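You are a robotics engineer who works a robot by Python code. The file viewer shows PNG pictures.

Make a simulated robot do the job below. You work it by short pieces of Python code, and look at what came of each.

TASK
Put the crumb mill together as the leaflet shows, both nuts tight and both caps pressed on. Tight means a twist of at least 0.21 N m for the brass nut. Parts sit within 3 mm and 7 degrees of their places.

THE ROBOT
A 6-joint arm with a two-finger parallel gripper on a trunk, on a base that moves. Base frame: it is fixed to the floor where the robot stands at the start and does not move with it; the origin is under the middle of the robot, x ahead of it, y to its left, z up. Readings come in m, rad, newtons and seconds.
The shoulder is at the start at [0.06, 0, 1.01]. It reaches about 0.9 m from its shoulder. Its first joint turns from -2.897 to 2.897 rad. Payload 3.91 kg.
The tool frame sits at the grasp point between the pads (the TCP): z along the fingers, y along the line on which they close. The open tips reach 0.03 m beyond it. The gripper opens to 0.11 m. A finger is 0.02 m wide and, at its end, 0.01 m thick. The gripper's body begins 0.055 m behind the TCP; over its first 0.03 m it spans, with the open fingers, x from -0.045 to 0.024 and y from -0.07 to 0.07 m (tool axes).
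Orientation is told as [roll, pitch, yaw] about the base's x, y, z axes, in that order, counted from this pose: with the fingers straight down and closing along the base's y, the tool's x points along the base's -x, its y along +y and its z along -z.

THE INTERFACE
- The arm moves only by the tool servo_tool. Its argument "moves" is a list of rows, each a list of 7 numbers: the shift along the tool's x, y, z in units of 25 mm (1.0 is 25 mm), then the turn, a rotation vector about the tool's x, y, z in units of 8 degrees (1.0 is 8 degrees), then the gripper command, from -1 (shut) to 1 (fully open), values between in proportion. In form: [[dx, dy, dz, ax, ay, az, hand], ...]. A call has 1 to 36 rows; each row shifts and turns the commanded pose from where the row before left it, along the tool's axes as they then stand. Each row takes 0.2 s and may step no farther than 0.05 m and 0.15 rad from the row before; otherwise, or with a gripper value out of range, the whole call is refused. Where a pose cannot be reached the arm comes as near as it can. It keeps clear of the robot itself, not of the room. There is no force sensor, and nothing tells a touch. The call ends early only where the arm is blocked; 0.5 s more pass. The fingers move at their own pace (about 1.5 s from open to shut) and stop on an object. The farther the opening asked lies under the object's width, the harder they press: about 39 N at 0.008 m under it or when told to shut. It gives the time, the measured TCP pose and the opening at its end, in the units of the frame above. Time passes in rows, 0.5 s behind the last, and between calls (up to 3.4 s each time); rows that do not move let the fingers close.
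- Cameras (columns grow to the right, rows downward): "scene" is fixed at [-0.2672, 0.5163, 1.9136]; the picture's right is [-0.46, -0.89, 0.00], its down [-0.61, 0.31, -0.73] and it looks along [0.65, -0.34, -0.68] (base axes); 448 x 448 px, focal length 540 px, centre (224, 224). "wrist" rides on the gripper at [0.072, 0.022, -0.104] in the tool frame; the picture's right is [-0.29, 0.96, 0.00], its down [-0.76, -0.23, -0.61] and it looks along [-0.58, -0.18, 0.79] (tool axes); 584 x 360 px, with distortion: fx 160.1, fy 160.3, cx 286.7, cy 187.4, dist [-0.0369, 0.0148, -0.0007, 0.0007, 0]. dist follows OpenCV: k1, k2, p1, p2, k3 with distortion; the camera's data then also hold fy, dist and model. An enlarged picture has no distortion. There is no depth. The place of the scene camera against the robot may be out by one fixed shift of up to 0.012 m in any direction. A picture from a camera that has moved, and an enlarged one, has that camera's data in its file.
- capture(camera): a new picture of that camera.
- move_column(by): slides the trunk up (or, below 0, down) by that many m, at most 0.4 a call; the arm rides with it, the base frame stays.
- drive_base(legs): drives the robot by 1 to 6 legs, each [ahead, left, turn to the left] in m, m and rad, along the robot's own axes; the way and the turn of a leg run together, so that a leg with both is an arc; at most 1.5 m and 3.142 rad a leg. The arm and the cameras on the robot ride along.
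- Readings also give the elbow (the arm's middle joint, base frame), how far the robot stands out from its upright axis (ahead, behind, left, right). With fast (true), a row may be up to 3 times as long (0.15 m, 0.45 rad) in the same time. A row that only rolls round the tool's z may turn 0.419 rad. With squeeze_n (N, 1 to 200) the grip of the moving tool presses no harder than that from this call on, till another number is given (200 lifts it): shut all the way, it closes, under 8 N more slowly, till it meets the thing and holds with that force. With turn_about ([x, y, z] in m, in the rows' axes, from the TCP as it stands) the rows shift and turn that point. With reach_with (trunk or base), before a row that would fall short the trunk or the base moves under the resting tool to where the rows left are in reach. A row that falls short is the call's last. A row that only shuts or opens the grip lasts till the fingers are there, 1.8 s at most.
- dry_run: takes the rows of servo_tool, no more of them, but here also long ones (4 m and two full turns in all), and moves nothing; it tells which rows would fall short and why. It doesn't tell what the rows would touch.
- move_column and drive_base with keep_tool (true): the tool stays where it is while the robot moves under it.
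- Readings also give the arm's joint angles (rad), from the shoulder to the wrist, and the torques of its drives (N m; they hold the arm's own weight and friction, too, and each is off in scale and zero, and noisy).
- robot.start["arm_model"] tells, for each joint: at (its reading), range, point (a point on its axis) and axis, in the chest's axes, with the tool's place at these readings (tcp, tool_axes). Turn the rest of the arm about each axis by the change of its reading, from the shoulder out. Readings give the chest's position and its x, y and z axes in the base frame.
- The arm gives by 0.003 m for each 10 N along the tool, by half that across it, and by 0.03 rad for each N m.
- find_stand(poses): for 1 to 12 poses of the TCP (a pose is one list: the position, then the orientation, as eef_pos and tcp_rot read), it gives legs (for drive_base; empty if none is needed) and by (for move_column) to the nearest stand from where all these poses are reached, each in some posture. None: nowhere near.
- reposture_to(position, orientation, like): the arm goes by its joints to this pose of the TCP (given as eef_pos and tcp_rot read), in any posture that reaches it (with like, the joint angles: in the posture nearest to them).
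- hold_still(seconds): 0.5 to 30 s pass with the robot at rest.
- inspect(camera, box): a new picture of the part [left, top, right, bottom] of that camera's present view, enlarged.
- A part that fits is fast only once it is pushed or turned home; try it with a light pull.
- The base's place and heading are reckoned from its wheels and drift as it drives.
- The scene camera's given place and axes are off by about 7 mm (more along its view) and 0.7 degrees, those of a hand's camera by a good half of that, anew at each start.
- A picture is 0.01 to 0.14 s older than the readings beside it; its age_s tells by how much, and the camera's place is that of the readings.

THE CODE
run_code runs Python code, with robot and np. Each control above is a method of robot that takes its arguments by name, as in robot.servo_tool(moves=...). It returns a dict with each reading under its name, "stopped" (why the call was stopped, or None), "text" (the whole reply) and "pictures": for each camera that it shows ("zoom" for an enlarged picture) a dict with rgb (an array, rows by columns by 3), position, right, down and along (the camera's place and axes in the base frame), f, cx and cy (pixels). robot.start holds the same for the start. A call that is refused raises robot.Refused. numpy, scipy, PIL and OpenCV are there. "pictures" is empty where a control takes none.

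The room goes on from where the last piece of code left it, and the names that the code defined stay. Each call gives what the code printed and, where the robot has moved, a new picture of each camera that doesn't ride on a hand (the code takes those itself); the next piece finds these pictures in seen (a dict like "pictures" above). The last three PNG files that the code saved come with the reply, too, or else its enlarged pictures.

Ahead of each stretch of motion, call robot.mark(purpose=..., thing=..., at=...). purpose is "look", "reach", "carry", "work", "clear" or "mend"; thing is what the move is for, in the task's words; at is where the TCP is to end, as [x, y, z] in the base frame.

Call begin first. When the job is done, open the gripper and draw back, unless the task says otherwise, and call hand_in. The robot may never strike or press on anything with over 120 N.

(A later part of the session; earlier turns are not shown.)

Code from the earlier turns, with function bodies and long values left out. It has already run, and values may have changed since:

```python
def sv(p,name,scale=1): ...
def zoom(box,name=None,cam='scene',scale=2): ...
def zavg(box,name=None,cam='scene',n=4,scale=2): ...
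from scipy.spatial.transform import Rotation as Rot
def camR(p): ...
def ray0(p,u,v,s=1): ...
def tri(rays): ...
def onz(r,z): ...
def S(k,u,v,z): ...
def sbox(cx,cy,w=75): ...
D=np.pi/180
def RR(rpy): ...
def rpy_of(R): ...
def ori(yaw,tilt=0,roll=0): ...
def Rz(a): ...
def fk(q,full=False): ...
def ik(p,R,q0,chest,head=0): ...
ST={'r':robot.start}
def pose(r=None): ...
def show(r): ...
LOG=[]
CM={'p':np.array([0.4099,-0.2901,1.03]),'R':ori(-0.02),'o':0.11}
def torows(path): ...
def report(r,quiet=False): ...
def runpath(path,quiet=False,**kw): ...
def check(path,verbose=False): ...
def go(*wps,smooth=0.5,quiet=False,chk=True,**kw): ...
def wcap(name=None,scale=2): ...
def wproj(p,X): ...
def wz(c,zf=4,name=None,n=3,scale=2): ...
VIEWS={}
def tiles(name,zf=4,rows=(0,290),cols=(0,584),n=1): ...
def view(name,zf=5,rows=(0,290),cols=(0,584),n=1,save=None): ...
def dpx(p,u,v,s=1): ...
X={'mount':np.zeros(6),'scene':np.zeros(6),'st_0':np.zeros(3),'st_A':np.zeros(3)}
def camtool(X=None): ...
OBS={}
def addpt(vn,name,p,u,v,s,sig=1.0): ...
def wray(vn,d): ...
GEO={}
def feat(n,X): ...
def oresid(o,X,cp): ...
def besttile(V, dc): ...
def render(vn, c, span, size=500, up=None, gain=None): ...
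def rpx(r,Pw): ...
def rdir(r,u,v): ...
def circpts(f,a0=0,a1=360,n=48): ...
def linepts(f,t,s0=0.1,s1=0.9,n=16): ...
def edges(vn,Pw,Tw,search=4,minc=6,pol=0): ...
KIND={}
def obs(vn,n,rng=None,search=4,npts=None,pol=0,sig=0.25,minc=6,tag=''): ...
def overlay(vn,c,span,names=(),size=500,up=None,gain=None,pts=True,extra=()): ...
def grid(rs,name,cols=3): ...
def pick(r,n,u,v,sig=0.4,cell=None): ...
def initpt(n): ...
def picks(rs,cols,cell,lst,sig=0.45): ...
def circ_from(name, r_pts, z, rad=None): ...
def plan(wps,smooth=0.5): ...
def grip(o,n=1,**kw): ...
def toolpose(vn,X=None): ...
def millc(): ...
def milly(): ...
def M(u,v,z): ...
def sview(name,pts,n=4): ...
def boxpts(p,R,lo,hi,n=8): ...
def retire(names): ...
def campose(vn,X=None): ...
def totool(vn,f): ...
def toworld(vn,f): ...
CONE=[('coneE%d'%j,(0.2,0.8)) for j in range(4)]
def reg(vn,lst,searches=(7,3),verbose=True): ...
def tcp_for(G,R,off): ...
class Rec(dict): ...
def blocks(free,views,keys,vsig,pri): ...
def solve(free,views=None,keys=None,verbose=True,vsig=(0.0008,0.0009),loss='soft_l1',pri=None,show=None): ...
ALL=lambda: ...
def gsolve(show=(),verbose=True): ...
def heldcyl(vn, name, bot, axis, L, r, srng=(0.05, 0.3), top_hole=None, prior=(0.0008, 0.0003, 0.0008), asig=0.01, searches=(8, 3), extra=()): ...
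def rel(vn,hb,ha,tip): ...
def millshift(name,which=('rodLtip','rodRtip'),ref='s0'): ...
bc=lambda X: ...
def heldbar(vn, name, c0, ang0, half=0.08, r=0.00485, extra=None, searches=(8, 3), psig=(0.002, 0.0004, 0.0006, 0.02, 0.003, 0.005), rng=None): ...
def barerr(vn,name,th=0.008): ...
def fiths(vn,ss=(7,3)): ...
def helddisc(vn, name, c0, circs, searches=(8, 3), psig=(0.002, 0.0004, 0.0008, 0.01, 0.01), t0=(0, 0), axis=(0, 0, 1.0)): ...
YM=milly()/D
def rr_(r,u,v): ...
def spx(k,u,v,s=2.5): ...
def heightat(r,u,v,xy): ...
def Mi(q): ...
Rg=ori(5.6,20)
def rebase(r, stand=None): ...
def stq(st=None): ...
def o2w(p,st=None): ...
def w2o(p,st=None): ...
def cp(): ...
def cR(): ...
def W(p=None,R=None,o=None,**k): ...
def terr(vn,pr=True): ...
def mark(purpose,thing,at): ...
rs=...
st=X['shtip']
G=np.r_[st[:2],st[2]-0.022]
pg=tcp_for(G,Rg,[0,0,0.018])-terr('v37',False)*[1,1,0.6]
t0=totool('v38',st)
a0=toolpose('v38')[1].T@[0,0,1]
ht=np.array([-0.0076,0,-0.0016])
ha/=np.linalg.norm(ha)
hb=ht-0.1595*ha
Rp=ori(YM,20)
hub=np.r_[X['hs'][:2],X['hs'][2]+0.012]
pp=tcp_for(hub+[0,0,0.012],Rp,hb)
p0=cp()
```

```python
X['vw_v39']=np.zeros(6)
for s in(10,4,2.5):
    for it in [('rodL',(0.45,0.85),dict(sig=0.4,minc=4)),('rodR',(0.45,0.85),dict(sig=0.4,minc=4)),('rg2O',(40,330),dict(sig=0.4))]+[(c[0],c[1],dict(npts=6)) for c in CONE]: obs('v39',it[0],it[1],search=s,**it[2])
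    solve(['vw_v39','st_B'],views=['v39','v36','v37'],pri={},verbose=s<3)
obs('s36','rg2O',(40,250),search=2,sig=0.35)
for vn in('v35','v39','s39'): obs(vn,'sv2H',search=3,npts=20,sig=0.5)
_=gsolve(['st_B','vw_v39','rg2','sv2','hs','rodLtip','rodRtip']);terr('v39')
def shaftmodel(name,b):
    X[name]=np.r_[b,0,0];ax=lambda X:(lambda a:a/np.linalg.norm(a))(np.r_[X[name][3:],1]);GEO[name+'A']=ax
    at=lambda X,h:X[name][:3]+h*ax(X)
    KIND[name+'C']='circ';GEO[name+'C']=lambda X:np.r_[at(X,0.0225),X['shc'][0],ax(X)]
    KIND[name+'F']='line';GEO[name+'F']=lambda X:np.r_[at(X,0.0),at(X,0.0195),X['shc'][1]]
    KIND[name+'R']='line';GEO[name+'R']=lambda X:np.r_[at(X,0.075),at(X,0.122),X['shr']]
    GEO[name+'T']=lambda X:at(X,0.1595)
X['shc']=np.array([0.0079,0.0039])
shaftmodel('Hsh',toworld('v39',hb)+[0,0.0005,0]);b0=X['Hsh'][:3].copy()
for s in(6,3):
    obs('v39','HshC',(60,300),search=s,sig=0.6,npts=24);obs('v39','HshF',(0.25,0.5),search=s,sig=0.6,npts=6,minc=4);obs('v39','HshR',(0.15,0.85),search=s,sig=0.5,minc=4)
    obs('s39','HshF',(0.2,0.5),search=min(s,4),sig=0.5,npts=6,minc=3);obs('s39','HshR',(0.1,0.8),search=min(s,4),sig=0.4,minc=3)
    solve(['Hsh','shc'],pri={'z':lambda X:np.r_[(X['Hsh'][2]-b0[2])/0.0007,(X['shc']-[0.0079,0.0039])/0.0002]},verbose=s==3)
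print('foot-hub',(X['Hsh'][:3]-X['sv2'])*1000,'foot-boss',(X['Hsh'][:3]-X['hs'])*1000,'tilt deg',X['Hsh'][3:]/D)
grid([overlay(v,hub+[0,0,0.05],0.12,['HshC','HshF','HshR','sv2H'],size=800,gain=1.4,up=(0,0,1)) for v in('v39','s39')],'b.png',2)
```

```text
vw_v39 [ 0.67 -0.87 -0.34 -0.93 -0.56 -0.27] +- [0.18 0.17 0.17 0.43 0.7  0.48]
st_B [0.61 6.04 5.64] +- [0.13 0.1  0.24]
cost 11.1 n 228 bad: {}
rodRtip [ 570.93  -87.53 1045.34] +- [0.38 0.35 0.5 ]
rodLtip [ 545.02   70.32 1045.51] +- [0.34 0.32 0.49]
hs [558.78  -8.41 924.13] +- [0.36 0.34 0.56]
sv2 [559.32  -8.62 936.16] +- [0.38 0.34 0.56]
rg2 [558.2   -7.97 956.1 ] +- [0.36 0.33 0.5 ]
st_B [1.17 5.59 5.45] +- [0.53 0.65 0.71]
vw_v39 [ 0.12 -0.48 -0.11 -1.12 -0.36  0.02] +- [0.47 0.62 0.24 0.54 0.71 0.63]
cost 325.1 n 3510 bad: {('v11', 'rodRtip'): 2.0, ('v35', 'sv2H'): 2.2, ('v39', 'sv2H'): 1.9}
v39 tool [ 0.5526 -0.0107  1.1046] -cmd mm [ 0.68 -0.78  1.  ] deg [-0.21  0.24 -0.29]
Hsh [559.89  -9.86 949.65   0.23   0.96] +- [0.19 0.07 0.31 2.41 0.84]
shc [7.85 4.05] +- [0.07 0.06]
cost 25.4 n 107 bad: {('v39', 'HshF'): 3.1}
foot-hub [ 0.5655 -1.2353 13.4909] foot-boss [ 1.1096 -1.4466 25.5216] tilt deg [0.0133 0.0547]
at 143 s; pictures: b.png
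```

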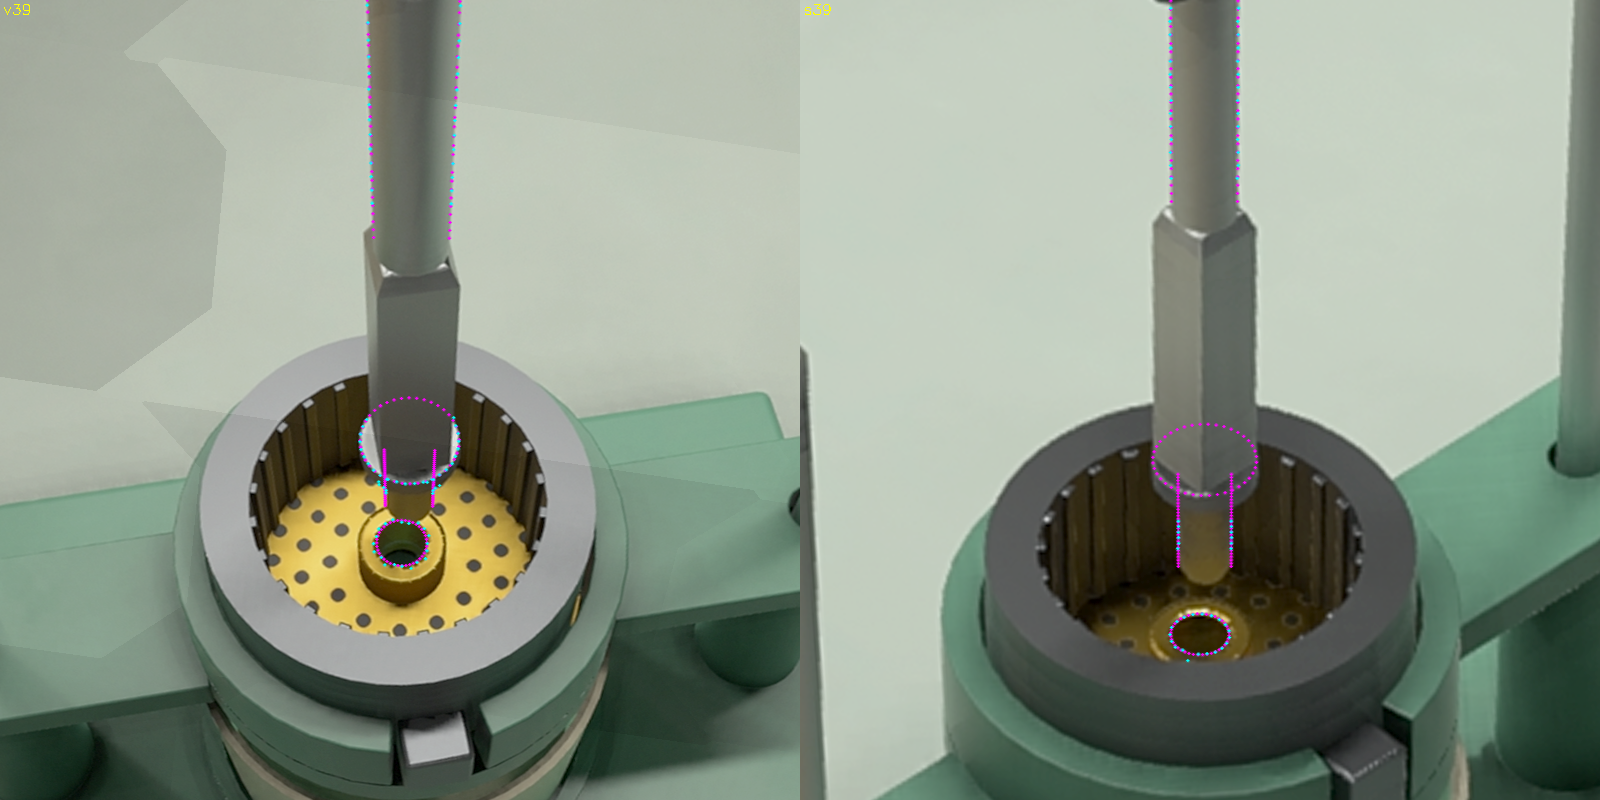

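```python
for k in[('v35','sv2H'),('v39','sv2H')]: pass
go(W(cp()+[-0.00085,0.00135,-0.0105],v=0.025),smooth=0.3)
v=view('v40',zf=6,rows=(40,200),cols=(190,400));sview('s40',[M(0,0,0.97),M(0,0,1.05)])
reg('v40',[('rodL',(0.45,0.85),dict(minc=4)),('rodR',(0.45,0.85),dict(minc=4)),('rg2O',(40,330),dict(sig=0.4))]+CONE,searches=(6,3))
def fitshaft(name,wv,sv_,b0,ss=(6,3),collar=True,zs=0.0007,rr=(0.15,0.85)):
    for k in [k for k,o in OBS.items() if o[2].startswith(name)]: del OBS[k]
    shaftmodel(name,b0)
    for s in ss:
        if wv:
            if collar: obs(wv,name+'C',(60,300),search=s,sig=0.6,npts=24)
            obs(wv,name+'R',rr,search=s,sig=0.5,minc=4)
        if sv_: obs(sv_,name+'R',(0.1,0.8),search=min(s,4),sig=0.4,minc=3)
        solve([name],pri={'z':lambda X:np.r_[(X[name][2]-b0[2])/zs,(X[name][:2]-b0[:2])/0.002,X[name][3:]/0.02]},verbose=s==ss[-1])
fitshaft('Hsh','v40','s40',X['Hsh'][:3]+[-0.00085,0.00135,-0.0105])
print('foot-hub',(X['Hsh'][:3]-X['sv2'])*1000,'foot-boss',(X['Hsh'][:3]-X['hs'])*1000,'tilt deg',X['Hsh'][3:]/D)
grid([overlay(v,hub+[0,0,0.02],0.08,['HshC','HshR','sv2H'],size=600,gain=1.4,up=(0,0,1)) for v in('v40','s40')],'b.png',2)
```

```text
rows 4 ik err 0.0 max dq 0.01 qmin [-1.09  0.48  0.    1.43 -0.33  1.01  1.06] qmax [-1.08  0.49  0.    1.44 -0.32  1.04  1.07]
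#53 t 143.6  cmd [ 0.5499 -0.0141  1.0931] err mm [ 1.6 -2.3  1.4] deg [-0.15  0.27 -0.28] open 0.0061 
   q [-1.084, 0.492, 0.0, 1.438, -0.325, 1.023, 1.073] tq [0.09, -15.66, 0.17, -7.27, -0.64, -0.28, -0.08] chest [0.21, -0.421, 1.0989]
vw_v40 [-0.38 -0.27  0.64 -0.58  0.21  0.55] +- [0.13 0.12 0.16 0.4  0.63 0.43]
cost 8.6 n 127 bad: {}
v40 tool [ 0.5522 -0.01    1.0946] -cmd mm [ 1.1  -1.45  1.52] deg [-0.2   0.25 -0.32]
Hsh [559.81  -9.18 939.38  -6.7    1.03] +- [0.46 0.09 0.62 4.91 1.03]
cost 3.7 n 85 bad: {}
foot-hub [ 0.4812 -0.557   3.2197] foot-boss [ 1.0253 -0.7683 15.2504] tilt deg [-0.3841  0.059 ]
at 144 s; pictures: scene, b.png
```

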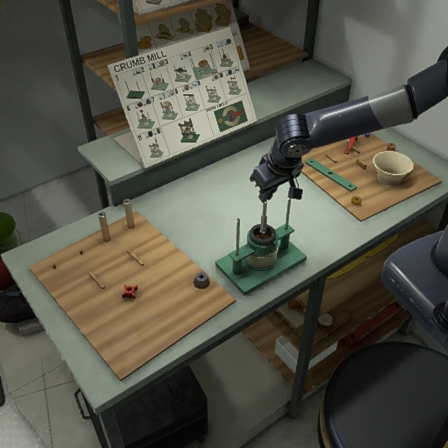

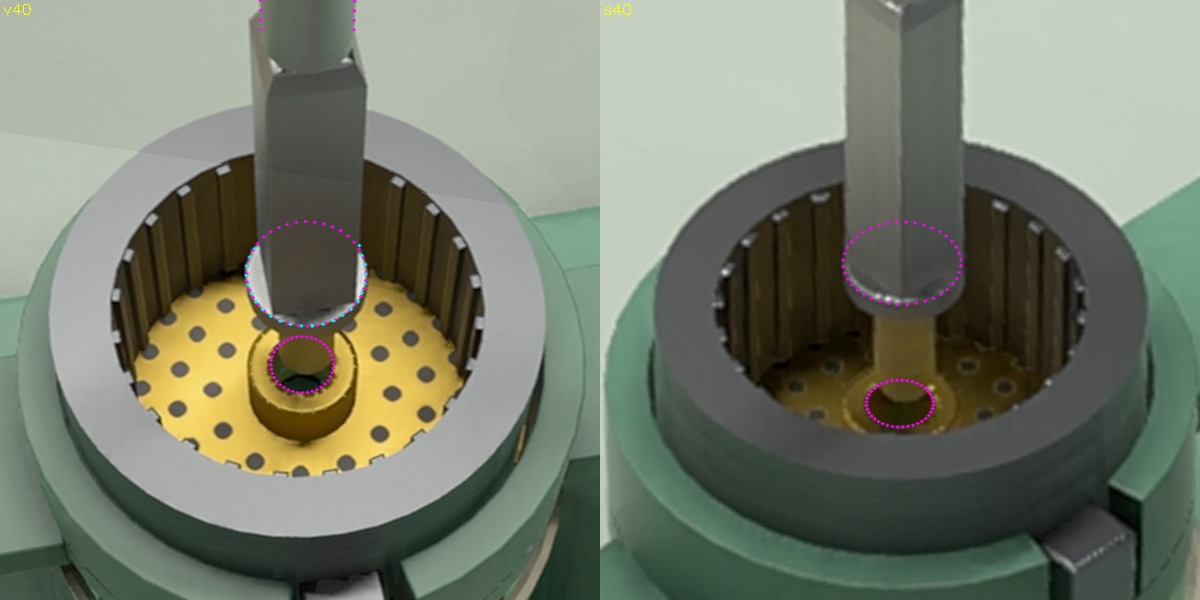

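```python
p0=cp()
go(W(p0+[-0.0005,0.00065,-0.002],v=0.012),W(p0+[-0.0006,0.0007,-0.0227],v=0.02),smooth=0.3)
v=view('v41',zf=6,rows=(40,200),cols=(190,400));sview('s41',[M(0,0,0.97),M(0,0,1.05)]);VIEWS['v41']['contact']=1
reg('v41',[('rodL',(0.45,0.85),dict(minc=4)),('rodR',(0.45,0.85),dict(minc=4)),('rg2O',(40,330),dict(sig=0.4))]+CONE,searches=(6,3))
fitshaft('Hsh','v41','s41',X['Hsh'][:3]+[-0.0006,0.0007,-0.0227],zs=0.001)
print('foot-hub',(X['Hsh'][:3]-X['sv2'])*1000,'tilt deg',X['Hsh'][3:]/D)
grid([overlay(v,hub+[0,0,0.02],0.08,['HshC','HshR'],size=600,gain=1.4,up=(0,0,1)) for v in('v41','s41')],'b.png',2)
```

```text
rows 8 ik err 0.0 max dq 0.01 qmin [-1.09  0.49  0.    1.44 -0.34  0.96  1.07] qmax [-1.09  0.52  0.    1.48 -0.33  1.01  1.1 ]
#54 t 145.6  cmd [ 0.5493 -0.0134  1.0704] err mm [-0.4  0.6  0.9] deg [-0.28  0.02 -0.34] open 0.0061 
   q [-1.087, 0.524, 0.0, 1.466, -0.34, 0.97, 1.101] tq [0.28, -16.55, 0.74, -7.64, -0.32, -0.28, -0.13] chest [0.21, -0.421, 1.0989]
vw_v41 [ 1.19  0.18 -0.77 -1.11 -0.79  0.37] +- [0.14 0.12 0.16 0.38 0.77 0.48]
cost 11.7 n 124 bad: {}
v41 tool [ 0.5515 -0.0084  1.0719] -cmd mm [ 1.01 -0.54  1.53] deg [-0.33  0.14 -0.3 ]
Hsh [559.21  -8.1  917.1   -5.96   4.35] +- [0.57 0.1  0.78 6.01 1.07]
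cost 4.3 n 85 bad: {}
foot-hub [ -0.1168   0.5254 -19.0596] tilt deg [-0.3413  0.2491]
at 146 s; pictures: scene, b.png
```

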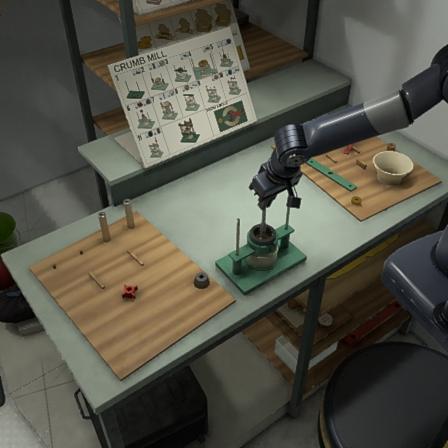

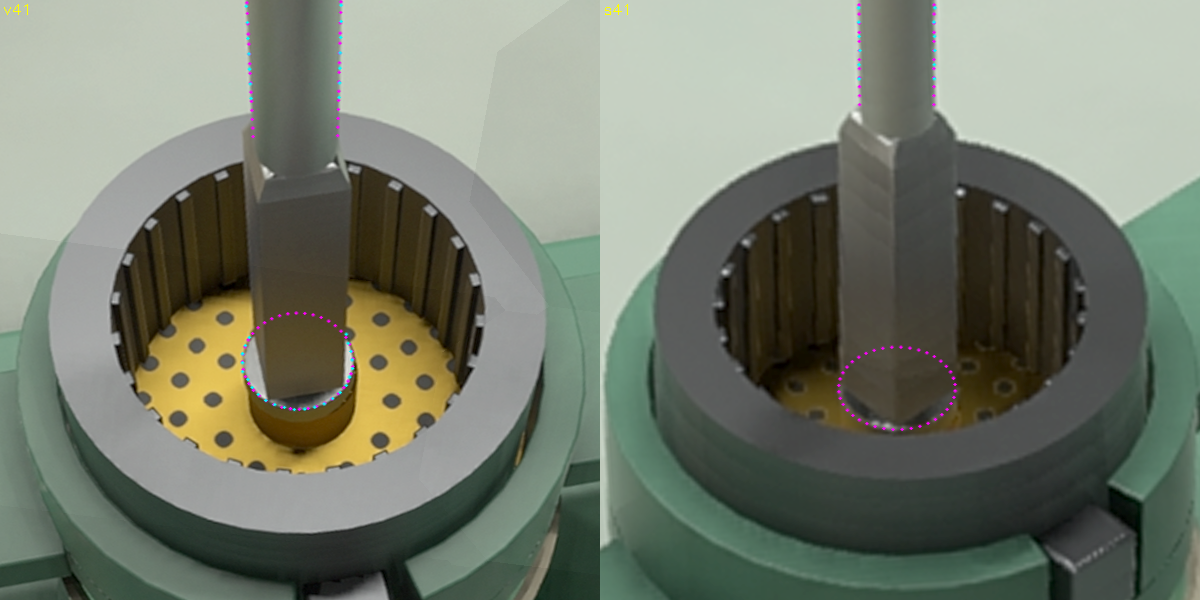

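```python
p0=cp();mark('clear','shaft',p0+[-0.02,0,0.07])
go(W(o=0.03,T=0.45),W(p0-cR()[:,2]*0.05,v=0.08),W(p0-cR()[:,2]*0.05+[0,0,0.02],v=0.1),smooth=0.3)
v=view('v42',zf=6,rows=(20,220),cols=(190,400));sview('s42',[M(0,0,0.97),M(0,0,1.05)])
reg('v42',[('rodL',(0.45,0.85),dict(minc=4)),('rodR',(0.45,0.85),dict(minc=4)),('rg2O',(40,330),dict(sig=0.4))]+CONE,searches=(6,3))
fitshaft('sh2','v42','s42',X['Hsh'][:3]-[0,0,0.0003],zs=0.0005,ss=(8,3))
print('foot-hub',(X['sh2'][:3]-X['sv2'])*1000,'tilt deg',X['sh2'][3:]/D,'top',feat('sh2T',X),Mi(feat('sh2T',X)))
rs=[overlay(v,hub+[0,0,0.07],0.17,['sh2C','sh2R','sh2T'],size=900,gain=1.4,up=(0,0,1)) for v in('v42','s42')];grid(rs,'b.png',2)
```

```text
rows 8 ik err 0.0 max dq 0.04 qmin [-1.12  0.42  0.    1.4  -0.34  0.96  1.07] qmax [-1.09  0.52  0.    1.48 -0.31  1.13  1.1 ]
#55 t 148.2  cmd [ 0.5324 -0.0161  1.1374] err mm [0.5 0.3 1.6] deg [-0.28  0.08 -0.22] open 0.0299 
   q [-1.121, 0.422, 0.0, 1.395, -0.314, 1.145, 1.07] tq [0.41, -14.38, 0.36, -7.27, -0.56, -0.2, -0.16] chest [0.2099, -0.421, 1.0989]
vw_v42 [-0.04 -0.26  0.88 -0.68 -0.94  0.69] +- [0.22 0.17 0.22 0.47 0.89 0.58]
cost 14.2 n 127 bad: {}
v42 tool [ 0.5338 -0.0111  1.1389] -cmd mm [ 0.13 -0.48  1.53] deg [-0.35  0.17 -0.32]
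sh2 [559.09  -8.07 916.85  -2.56  -1.07] +- [0.33 0.13 0.47 3.8  1.38]
cost 3.9 n 85 bad: {}
foot-hub [ -0.2371   0.5495 -19.3106] tilt deg [-0.1469 -0.0615] top [ 0.5587 -0.0082  1.0763] [0.0008 0.0002 1.0763]
at 148 s; pictures: scene, b.png
```

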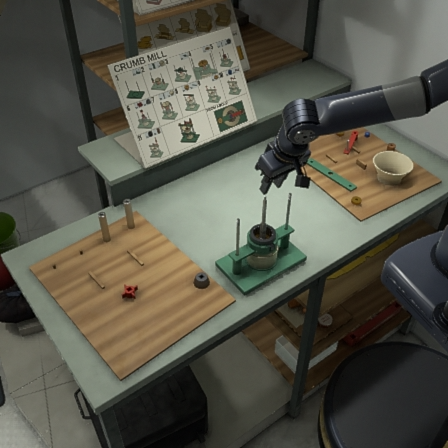

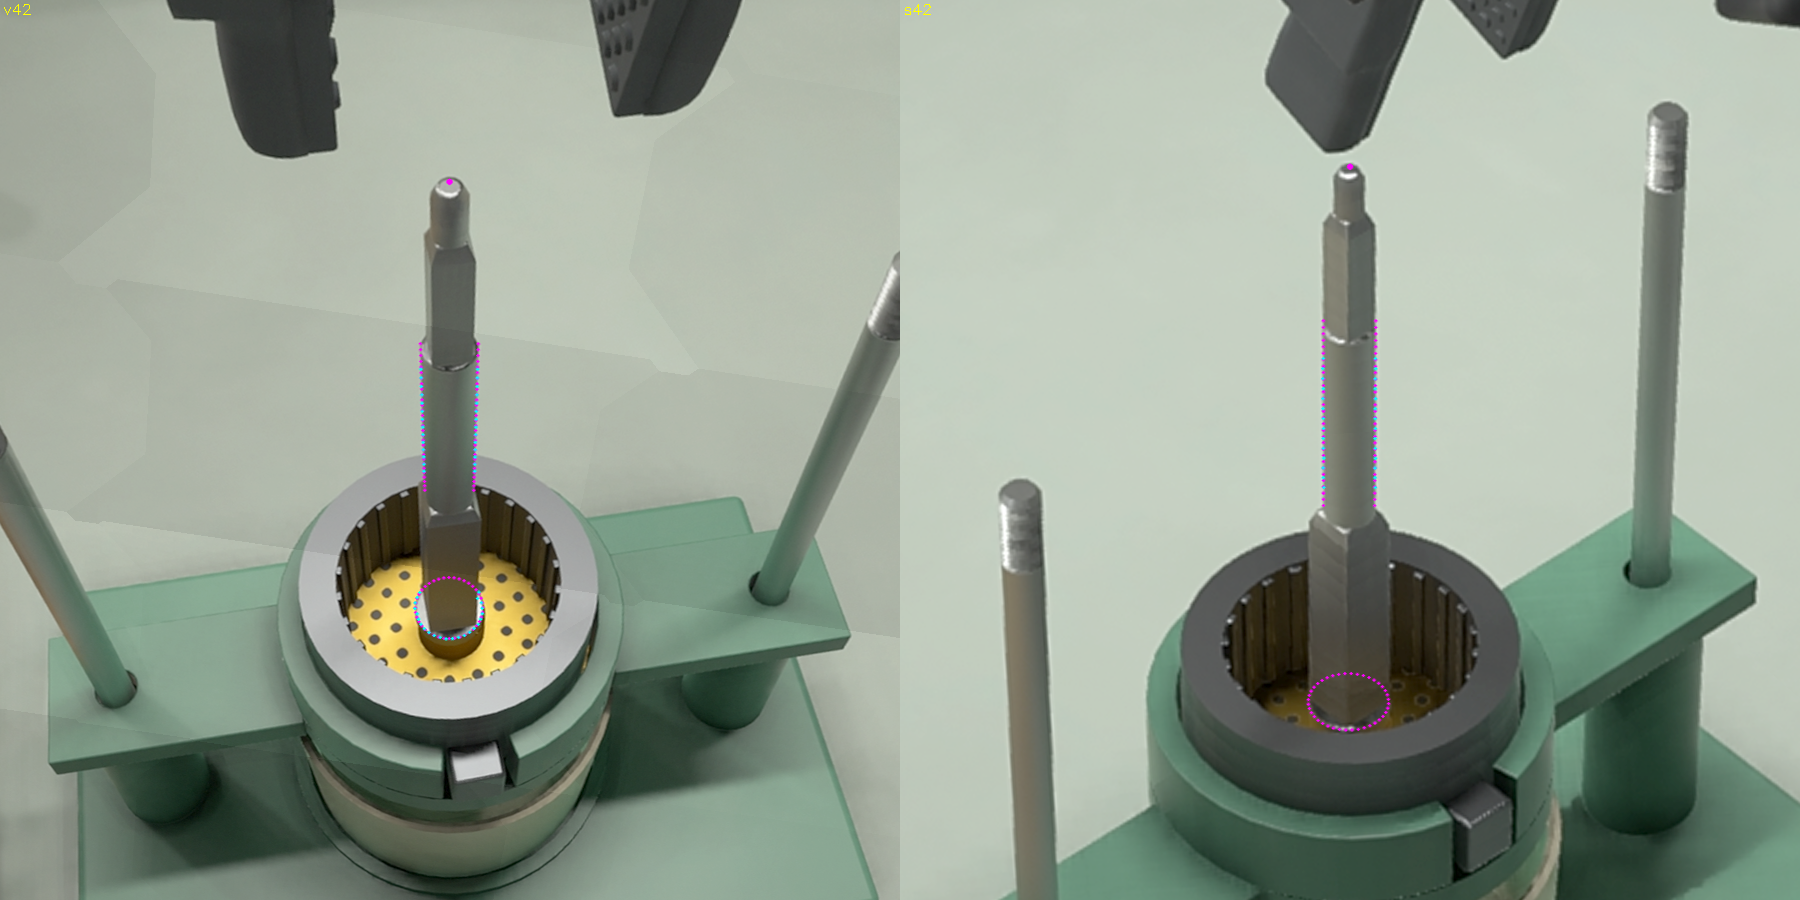

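```python
cone=feat('cone',X);cy=np.mean([((np.arctan2(*(X['cone%d'%((j+1)%4)]-X['cone%d'%j])[1::-1])/D+45)%90-45) for j in range(4)]);print(cone,cy,[np.linalg.norm(X['cone%d'%((j+1)%4)]-X['cone%d'%j]) for j in range(4)])
tb=w2o(M(-0.442,0.085,0));r=ST['r'];h=np.arctan2(r['chest axes'][0][1],r['chest axes'][0][0]);dd=Rz(-h)@(tb-np.array(r['chest position']));print(dd)
mark('reach','cone burr',cone+[0,0,0.015])
r=robot.drive_base(legs=[[float(dd[0]),float(dd[1]),0]],keep_tool=True);report(r);print(r['text'])
X['st_C']=X['st_B'].copy();X['cmdoff_C']=np.zeros(3);ST['stand']='C'
v=view('v43',zf=5,rows=(0,220),cols=(150,520),save='a.png')
rs=[overlay('v43',X[n],0.07,[n],size=400,gain=1.3) for n in('rodLtip','rodRtip','cone0','red')];grid(rs,'b.png',4)
```

```text
[0.5612 0.1636 0.8721] 11.499629794870888 [np.float64(0.011872332140514624), np.float64(0.011823674802484373), np.float64(0.011843578504108504), np.float64(0.011810307987779833)]
[-0.1047  0.4211 -1.0989]
#56 t 157.3  cmd [ 0.5324 -0.0161  1.1374] err mm [-1.1 -2.3  0.5] deg [-0.34  0.07 -0.3 ] open 0.0299 
   q [0.08, 0.047, 0.0, 1.836, 0.094, 0.922, -0.281] tq [0.66, -7.33, 0.23, -7.78, -0.14, -0.36, -0.13] chest [0.104, -0.0023, 1.0998]
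time: 157.3
eef_pos: [0.5313, -0.0184, 1.1379]
tcp_rot: [-0.006, -0.347, 0.153]
opening: 0.0299
joint angles: [0.08, 0.047, 0.0, 1.836, 0.094, 0.922, -0.281]
joint torques: [0.66, -7.33, 0.23, -7.78, -0.14, -0.36, -0.13]
elbow: [0.1509, 0.0009, 1.4619]
trunk travel left (down, up): [-0.539, 0.051]
robot x, y, heading: [0.1016, -0.0018, -0.009]
stands out: [0.45, 0.296, 0.296, 0.296]
chest position: [0.104, -0.0023, 1.0998]
chest axes: [[1.0, -0.0055, -0.0003], [0.0055, 1.0, -0.0006], [0.0003, 0.0006, 1.0]]
at 157 s; pictures: scene, a.png, b.png
```

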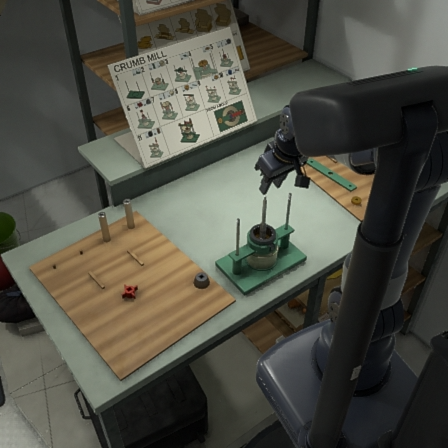

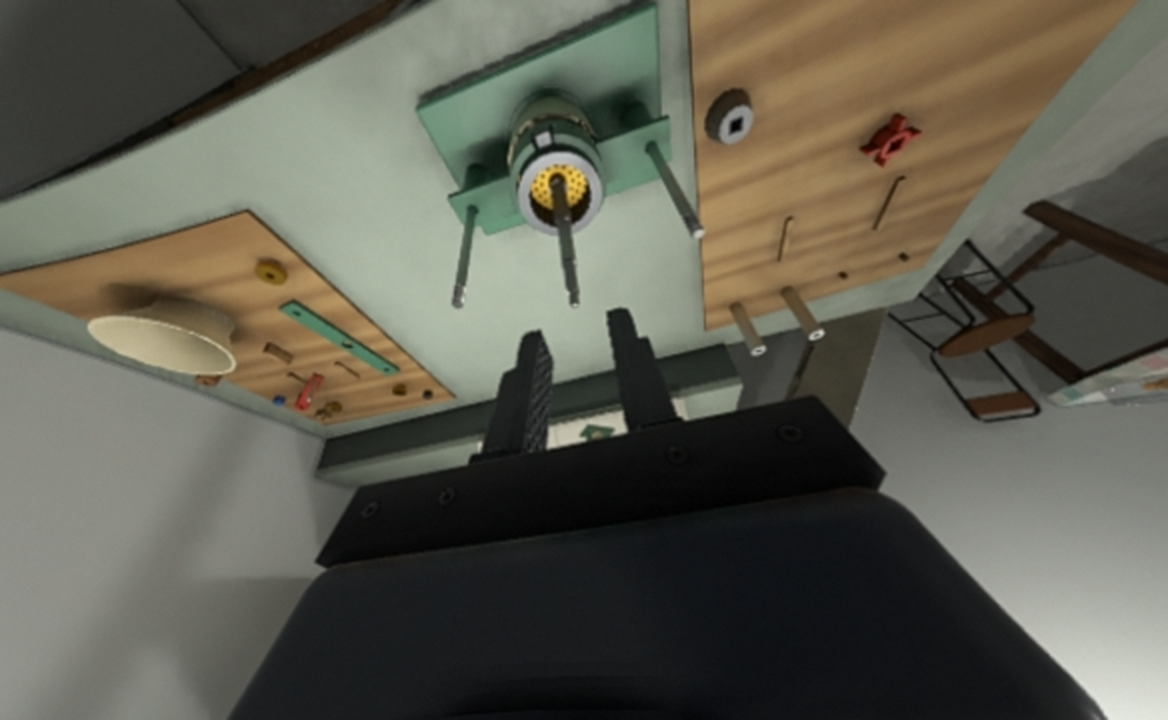

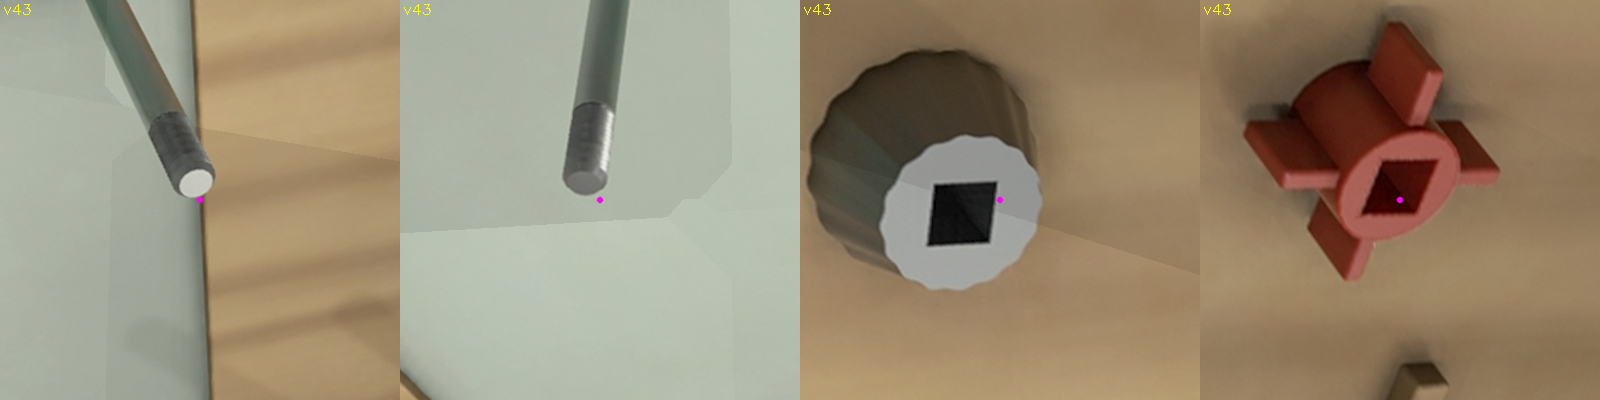

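```python
picks(rs,4,400,[('rodLtip',196,183),('rodRtip',585,180),('cone0',997,181),('cone1',935,184),('cone2',927,246),('cone3',989,242),('red',1400,187)],sig=0.5)
X['vw_v43']=np.zeros(6);solve(['st_C'],pri={},verbose=False)
for it in [('rodL',(0.45,0.85),dict(sig=0.4,minc=4)),('rodR',(0.45,0.85),dict(sig=0.4,minc=4)),('rg2O',(40,330),dict(sig=0.4)),('tube1S',(0.1,0.8),dict(sig=0.5))]: obs('v43',it[0],it[1],search=4,**it[2])
solve(['st_C','vw_v43'],pri={});terr('v43')
Rg=ori(cy,-24);G=np.r_[cone[:2],cone[2]-0.0085];pg=tcp_for(G,Rg,[0,0,0.029]);print(pg)
go(W(np.r_[pg[0]-0.005,pg[1]-0.02,1.125],ori(cy,0),o=0.06),W(pg+[0.0,0,0.1],Rg),W(pg+[0,0,0.03],v=0.12))
v=view('v44',zf=6,rows=(90,240),cols=(150,400),save='a.png')
reg('v44',CONE,searches=(10,3))
grid([overlay('v44',cone,0.07,[c[0] for c in CONE],size=600,gain=1.3)],'b.png',1)
```

```text
st_C [ 2.78  7.05 11.09] +- [0.89 0.67 0.94]
vw_v43 [ 1.56 -0.18  0.46 -0.22 -2.35  0.27] +- [0.87 0.65 0.2  0.52 1.03 0.85]
cost 23.6 n 155 bad: {('v43', 'rodRtip'): 1.7}
v43 tool [ 0.5341 -0.0099  1.1394] -cmd mm [-1.27 -0.56  2.03] deg [-0.34  0.16 -0.35]
[0.5727 0.1659 0.8901]
rows 14 ik err 0.0 max dq 0.11 qmin [-0.35  0.07  0.    1.29 -0.01  0.92 -0.26] qmax [0.05 0.94 0.   1.82 0.09 1.43 0.14]
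#57 t 160.3  cmd [0.5717 0.1587 0.9201] err mm [-1.6 -2.3  0.2] deg [-0.51  0.15 -0.28] open 0.0603 
   q [-0.351, 0.93, 0.0, 1.312, 0.061, 1.316, 0.133] tq [0.61, -21.12, 0.59, -4.76, -0.21, 0.45, -0.24] chest [0.1049, 0.0002, 1.0991]
vw_v44 [ 1.74  0.91 -2.08  0.08 -0.03 -0.04] +- [0.14 0.14 0.32 0.77 0.78 0.8 ]
cost 15.3 n 39 bad: {}
v44 tool [0.5731 0.165  0.9189] -cmd mm [ 0.4  -0.91 -1.14] deg [-0.51  0.12 -0.23]
at 160 s; pictures: scene, a.png, b.png
```

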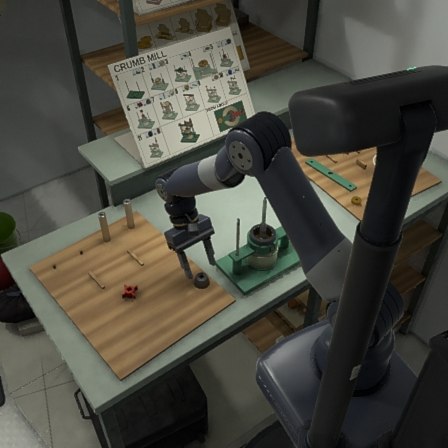

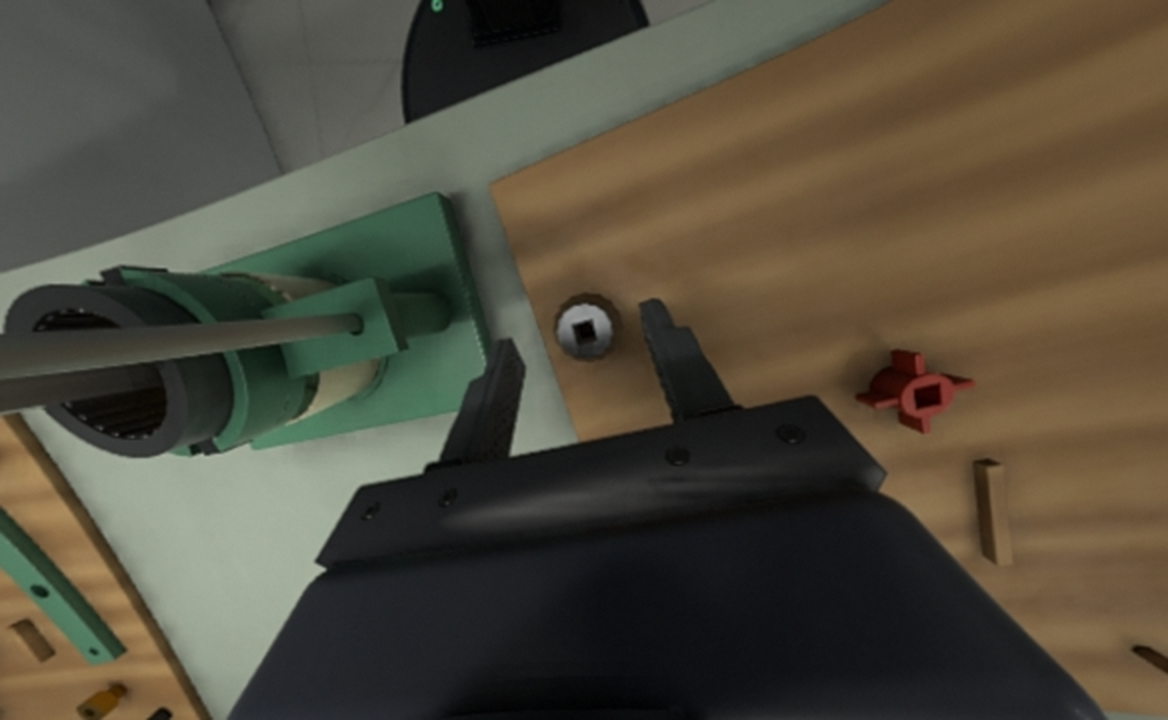

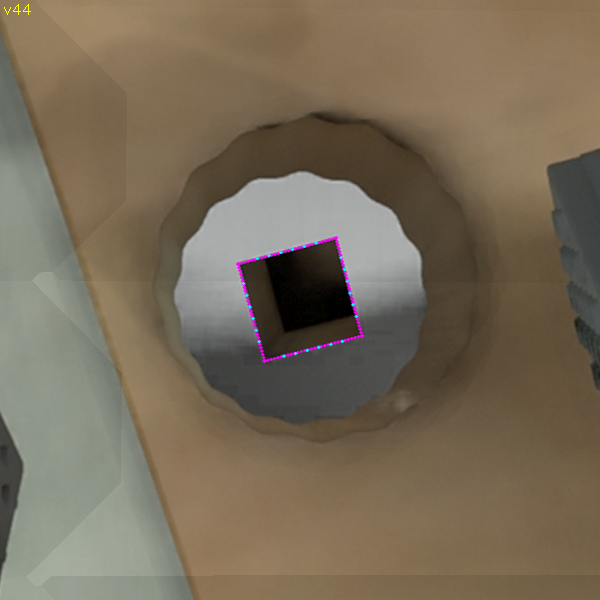

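```python
def resync(dp,drot_deg):
    CM['p']=CM['p']+np.array(dp);CM['R']=Rot.from_rotvec(np.array(drot_deg)*D).as_matrix()@CM['R']
e44=terr('v44')
resync(stq()[0].T@e44,[-0.40,0.13,-0.27])
go(W(pg,Rg,v=0.05))
grip(0.026,squeeze_n=25)
v=view('v45',zf=6,rows=(110,230),cols=(230,350));terr('v45');campose('hv45')
def heldsq(vn,name,c0,R0_,half,searches=(10,3),psig=(0.002,0.0006,0.002,0.03,0.01,0.03),circ=None,edges_=range(4)):
    # square hole on a top face, in the tool frame; R0_ = part axes in the tool frame
    h='h'+vn;campose(h);X[name]=np.r_[c0,0,0,0];x0=X[name].copy()
    Rm=lambda X:R0_@Rot.from_rotvec([X[name][4],X[name][5],X[name][3]]).as_matrix();GEO[name+'M']=Rm
    cs=np.array([[1,1,0],[-1,1,0],[-1,-1,0],[1,-1,0]])*half
    for j in range(4):
        KIND[name+'E%d'%j]='line';GEO[name+'E%d'%j]=(lambda j:lambda X:np.r_[X[name][:3]+Rm(X)@cs[j],X[name][:3]+Rm(X)@cs[(j+1)%4]])(j)
    if circ: KIND[name+'O']='circ';GEO[name+'O']=lambda X:np.r_[X[name][:3],circ[0],Rm(X)[:,2]]
    for k in [k for k,o in OBS.items() if o[2].startswith(name)]: del OBS[k]
    for s in searches:
        for j in edges_: obs(h,name+'E%d'%j,(0.15,0.85),search=s,npts=8,sig=0.4)
        if circ:
            for i,g in enumerate(circ[1]): obs(h,name+'O',g,search=min(s,5),npts=10,sig=0.8,tag=str(i))
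        solve([name],views=[h],pri={'p':lambda X:(X[name]-x0)/psig},verbose=s==searches[-1])
    return X[name][:3].copy(),Rm(X)
Rpart=Rg.T@Rz(cy*D);c0=Rg.T@(cone-pg);print(c0)
hc,hR=heldsq('v45','Hco',c0,Rpart,0.00592)
grid([overlay('hv45',hc,0.06,['HcoE%d'%j for j in range(4)],size=600,gain=1.3)],'b.png',1)
```

```text
v44 tool [0.5731 0.165  0.9189] -cmd mm [ 0.4  -0.91 -1.14] deg [-0.51  0.12 -0.23]
rows 6 ik err 0.0 max dq 0.02 qmin [-0.35  0.94  0.    1.31  0.06  1.26  0.12] qmax [-0.35  0.99  0.    1.31  0.07  1.31  0.13]
#58 t 162.1  cmd [0.5717 0.1587 0.8901] err mm [-0.9 -0.7  2.4] deg [-0.07 -0.18 -0.22] open 0.0603 
   q [-0.349, 0.983, 0.0, 1.316, 0.066, 1.255, 0.124] tq [0.67, -21.29, 0.27, -4.64, -0.13, 0.54, -0.14] chest [0.1049, 0.0002, 1.0991]
#59 t 163.9  cmd [0.5717 0.1587 0.8901] err mm [ 0.5 -1.9  3.7] deg [-0.    0.01 -0.21] open 0.0319 
   q [-0.349, 0.981, 0.0, 1.312, 0.068, 1.262, 0.122] tq [-0.48, -18.79, 0.56, -3.57, -0.01, 0.31, -0.08] chest [0.1048, 0.0001, 1.0992]
v45 tool [0.571  0.1656 0.8939] -cmd mm [-1.7  -0.34  3.79] deg [-0.02  0.12 -0.16]
[0.0035 0.     0.0212]
no edges hv45 HcoE1
no edges hv45 HcoE1
Hco [ 2.68  0.08 23.76 -6.62  4.   23.04] +- [ 0.26  0.07  0.4   7.99 11.11 39.38]
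cost 23.6 n 30 bad: {('hv45', 'HcoE3'): 4.1}
at 164 s; pictures: scene, b.png
```

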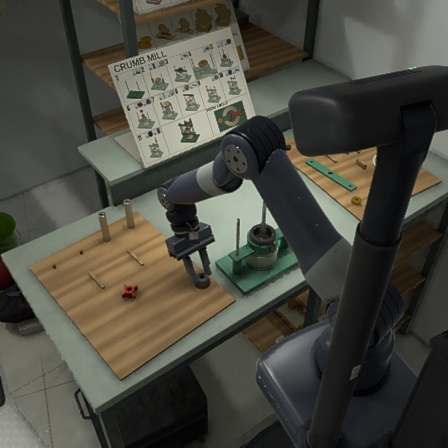

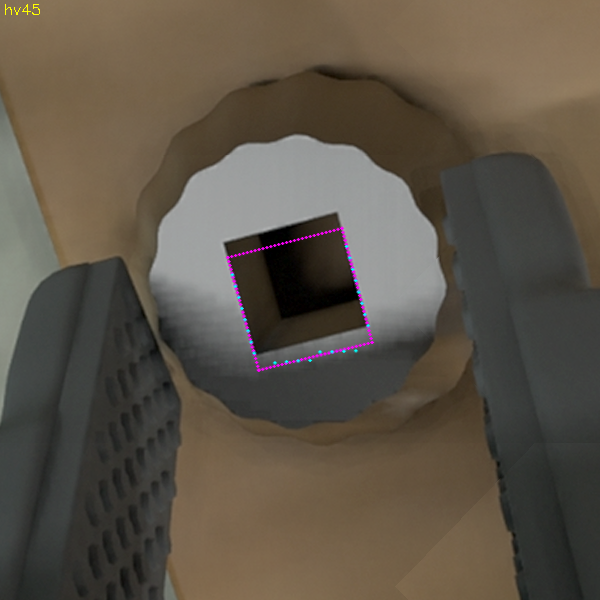

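```python
hc,hR=heldsq('v45','Hco',X['Hco'][:3]+[0.0016,0,0],Rpart,0.00592,searches=(5,2),psig=(0.002,0.0006,0.002,0.03,0.01,0.01));print(hc)
r45=render('hv45',hc,0.06,600)
resync([0,-0.0003,0.0022],[0,0,-0.1])
top=feat('sh2T',X)-[0,0,0.0008];mark('carry','cone burr',M(0.012,0,0.99))
go(W(cp()+[0,0,0.025],v=0.05))
v=view('v46',zf=6,rows=(110,230),cols=(230,350));print(LOG[-1]['r']['opening'])
hc,hR=heldsq('v46','Hco',hc,Rpart,0.00592,searches=(8,2),psig=(0.002,0.0006,0.002,0.03,0.01,0.03))
grid([r45,overlay('hv46',hc,0.06,['HcoE%d'%j for j in range(4)],size=600,gain=1.3)],'b.png',2)
```

```text
Hco [ 4.07  0.05 24.6   0.99 -0.02 -0.02] +- [0.15 0.04 0.26 4.19 9.34 9.55]
cost 0.3 n 38 bad: {}
[0.0041 0.0001 0.0246]
rows 5 ik err 0.0 max dq 0.02 qmin [-0.35  0.94  0.    1.31  0.06  1.27  0.12] qmax [-0.35  0.98  0.    1.31  0.07  1.31  0.12]
#60 t 165.7  cmd [0.5717 0.1584 0.9173] err mm [-0.1 -0.3 -1.6] deg [-0.11  0.04 -0.12] open 0.0253 
   q [-0.349, 0.937, 0.0, 1.314, 0.066, 1.306, 0.127] tq [-0.12, -21.12, 0.45, -4.79, -0.13, 0.55, -0.1] chest [0.1048, 0.0002, 1.0991]
0.0253
no edges hv46 HcoE0
no edges hv46 HcoE1
no edges hv46 HcoE2
no edges hv46 HcoE3
no edges hv46 HcoE0
no edges hv46 HcoE1
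no edges hv46 HcoE2
no edges hv46 HcoE3
Hco [ 4.07  0.05 24.6   0.    0.    0.  ] +- [ 2.    0.6   2.   29.85  9.99 29.85]
cost 0.0 n 6 bad: {}
at 166 s; pictures: scene, b.png
```

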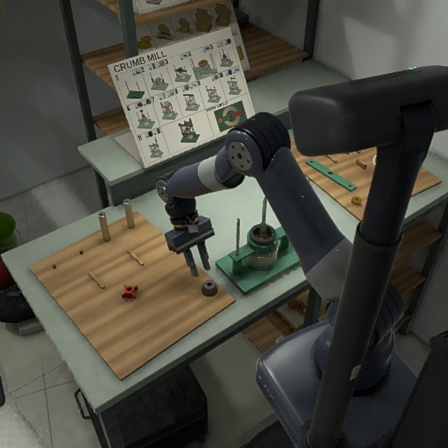

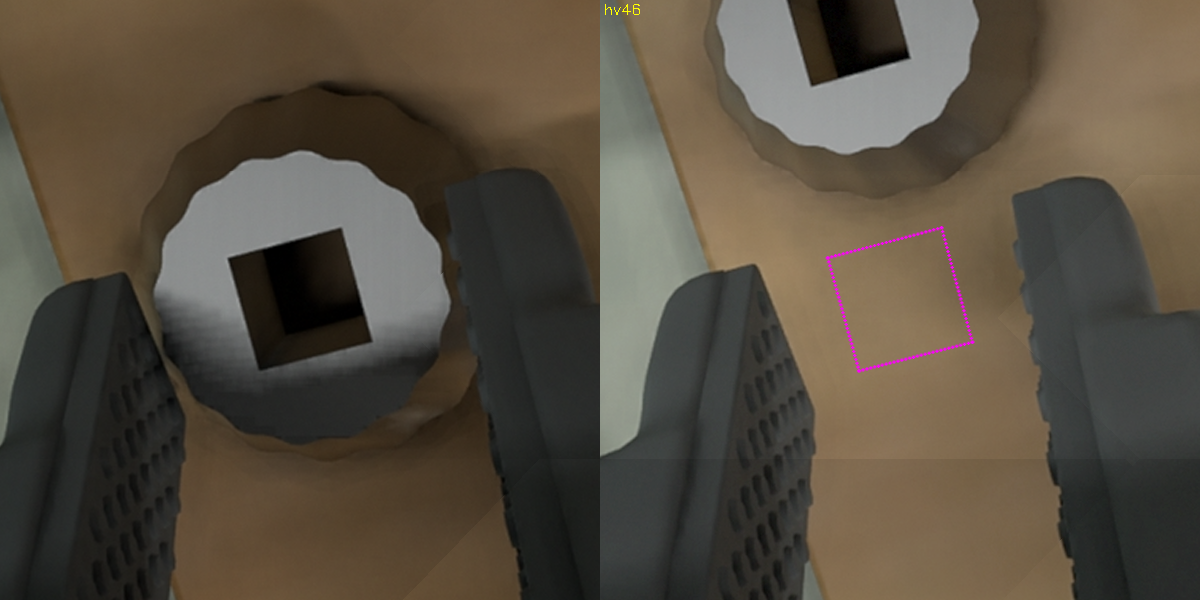

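```python
v=view('v47',zf=6,rows=(40,230),cols=(20,470),save='a.png');sview('s47',[cone+[-0.03,0,0]])
rs=[overlay('v20',cone-[0,0,0.012],0.055,[],size=600,gain=1.8,up=(0,0,1)),overlay('v14',cone-[0,0,0.012],0.055,[],size=600,gain=1.8,up=(0,0,1)),overlay('v5',cone-[0,0,0.012],0.055,[],size=600,gain=1.8,up=(0,0,1)),overlay('s0',cone-[0,0,0.012],0.055,[],size=600,gain=1.8,up=(0,0,1)),overlay('s47',cone-[0.03,0,0.012],0.08,[],size=600,gain=1.8,up=(0,0,1)),overlay('v47',cone-[0.03,0,0],0.08,[],size=600,gain=1.3)]
grid(rs,'b.png',3)
for l in LOG[-5:]: print(l['r']['time'],l['r']['opening'],l['r']['joint torques'])
```

```text
157.3 0.0299 [0.66, -7.33, 0.23, -7.78, -0.14, -0.36, -0.13]
160.3 0.0603 [0.61, -21.12, 0.59, -4.76, -0.21, 0.45, -0.24]
162.1 0.0603 [0.67, -21.29, 0.27, -4.64, -0.13, 0.54, -0.14]
163.9 0.0319 [-0.48, -18.79, 0.56, -3.57, -0.01, 0.31, -0.08]
165.7 0.0253 [-0.12, -21.12, 0.45, -4.79, -0.13, 0.55, -0.1]
at 166 s; pictures: a.png, b.png
```

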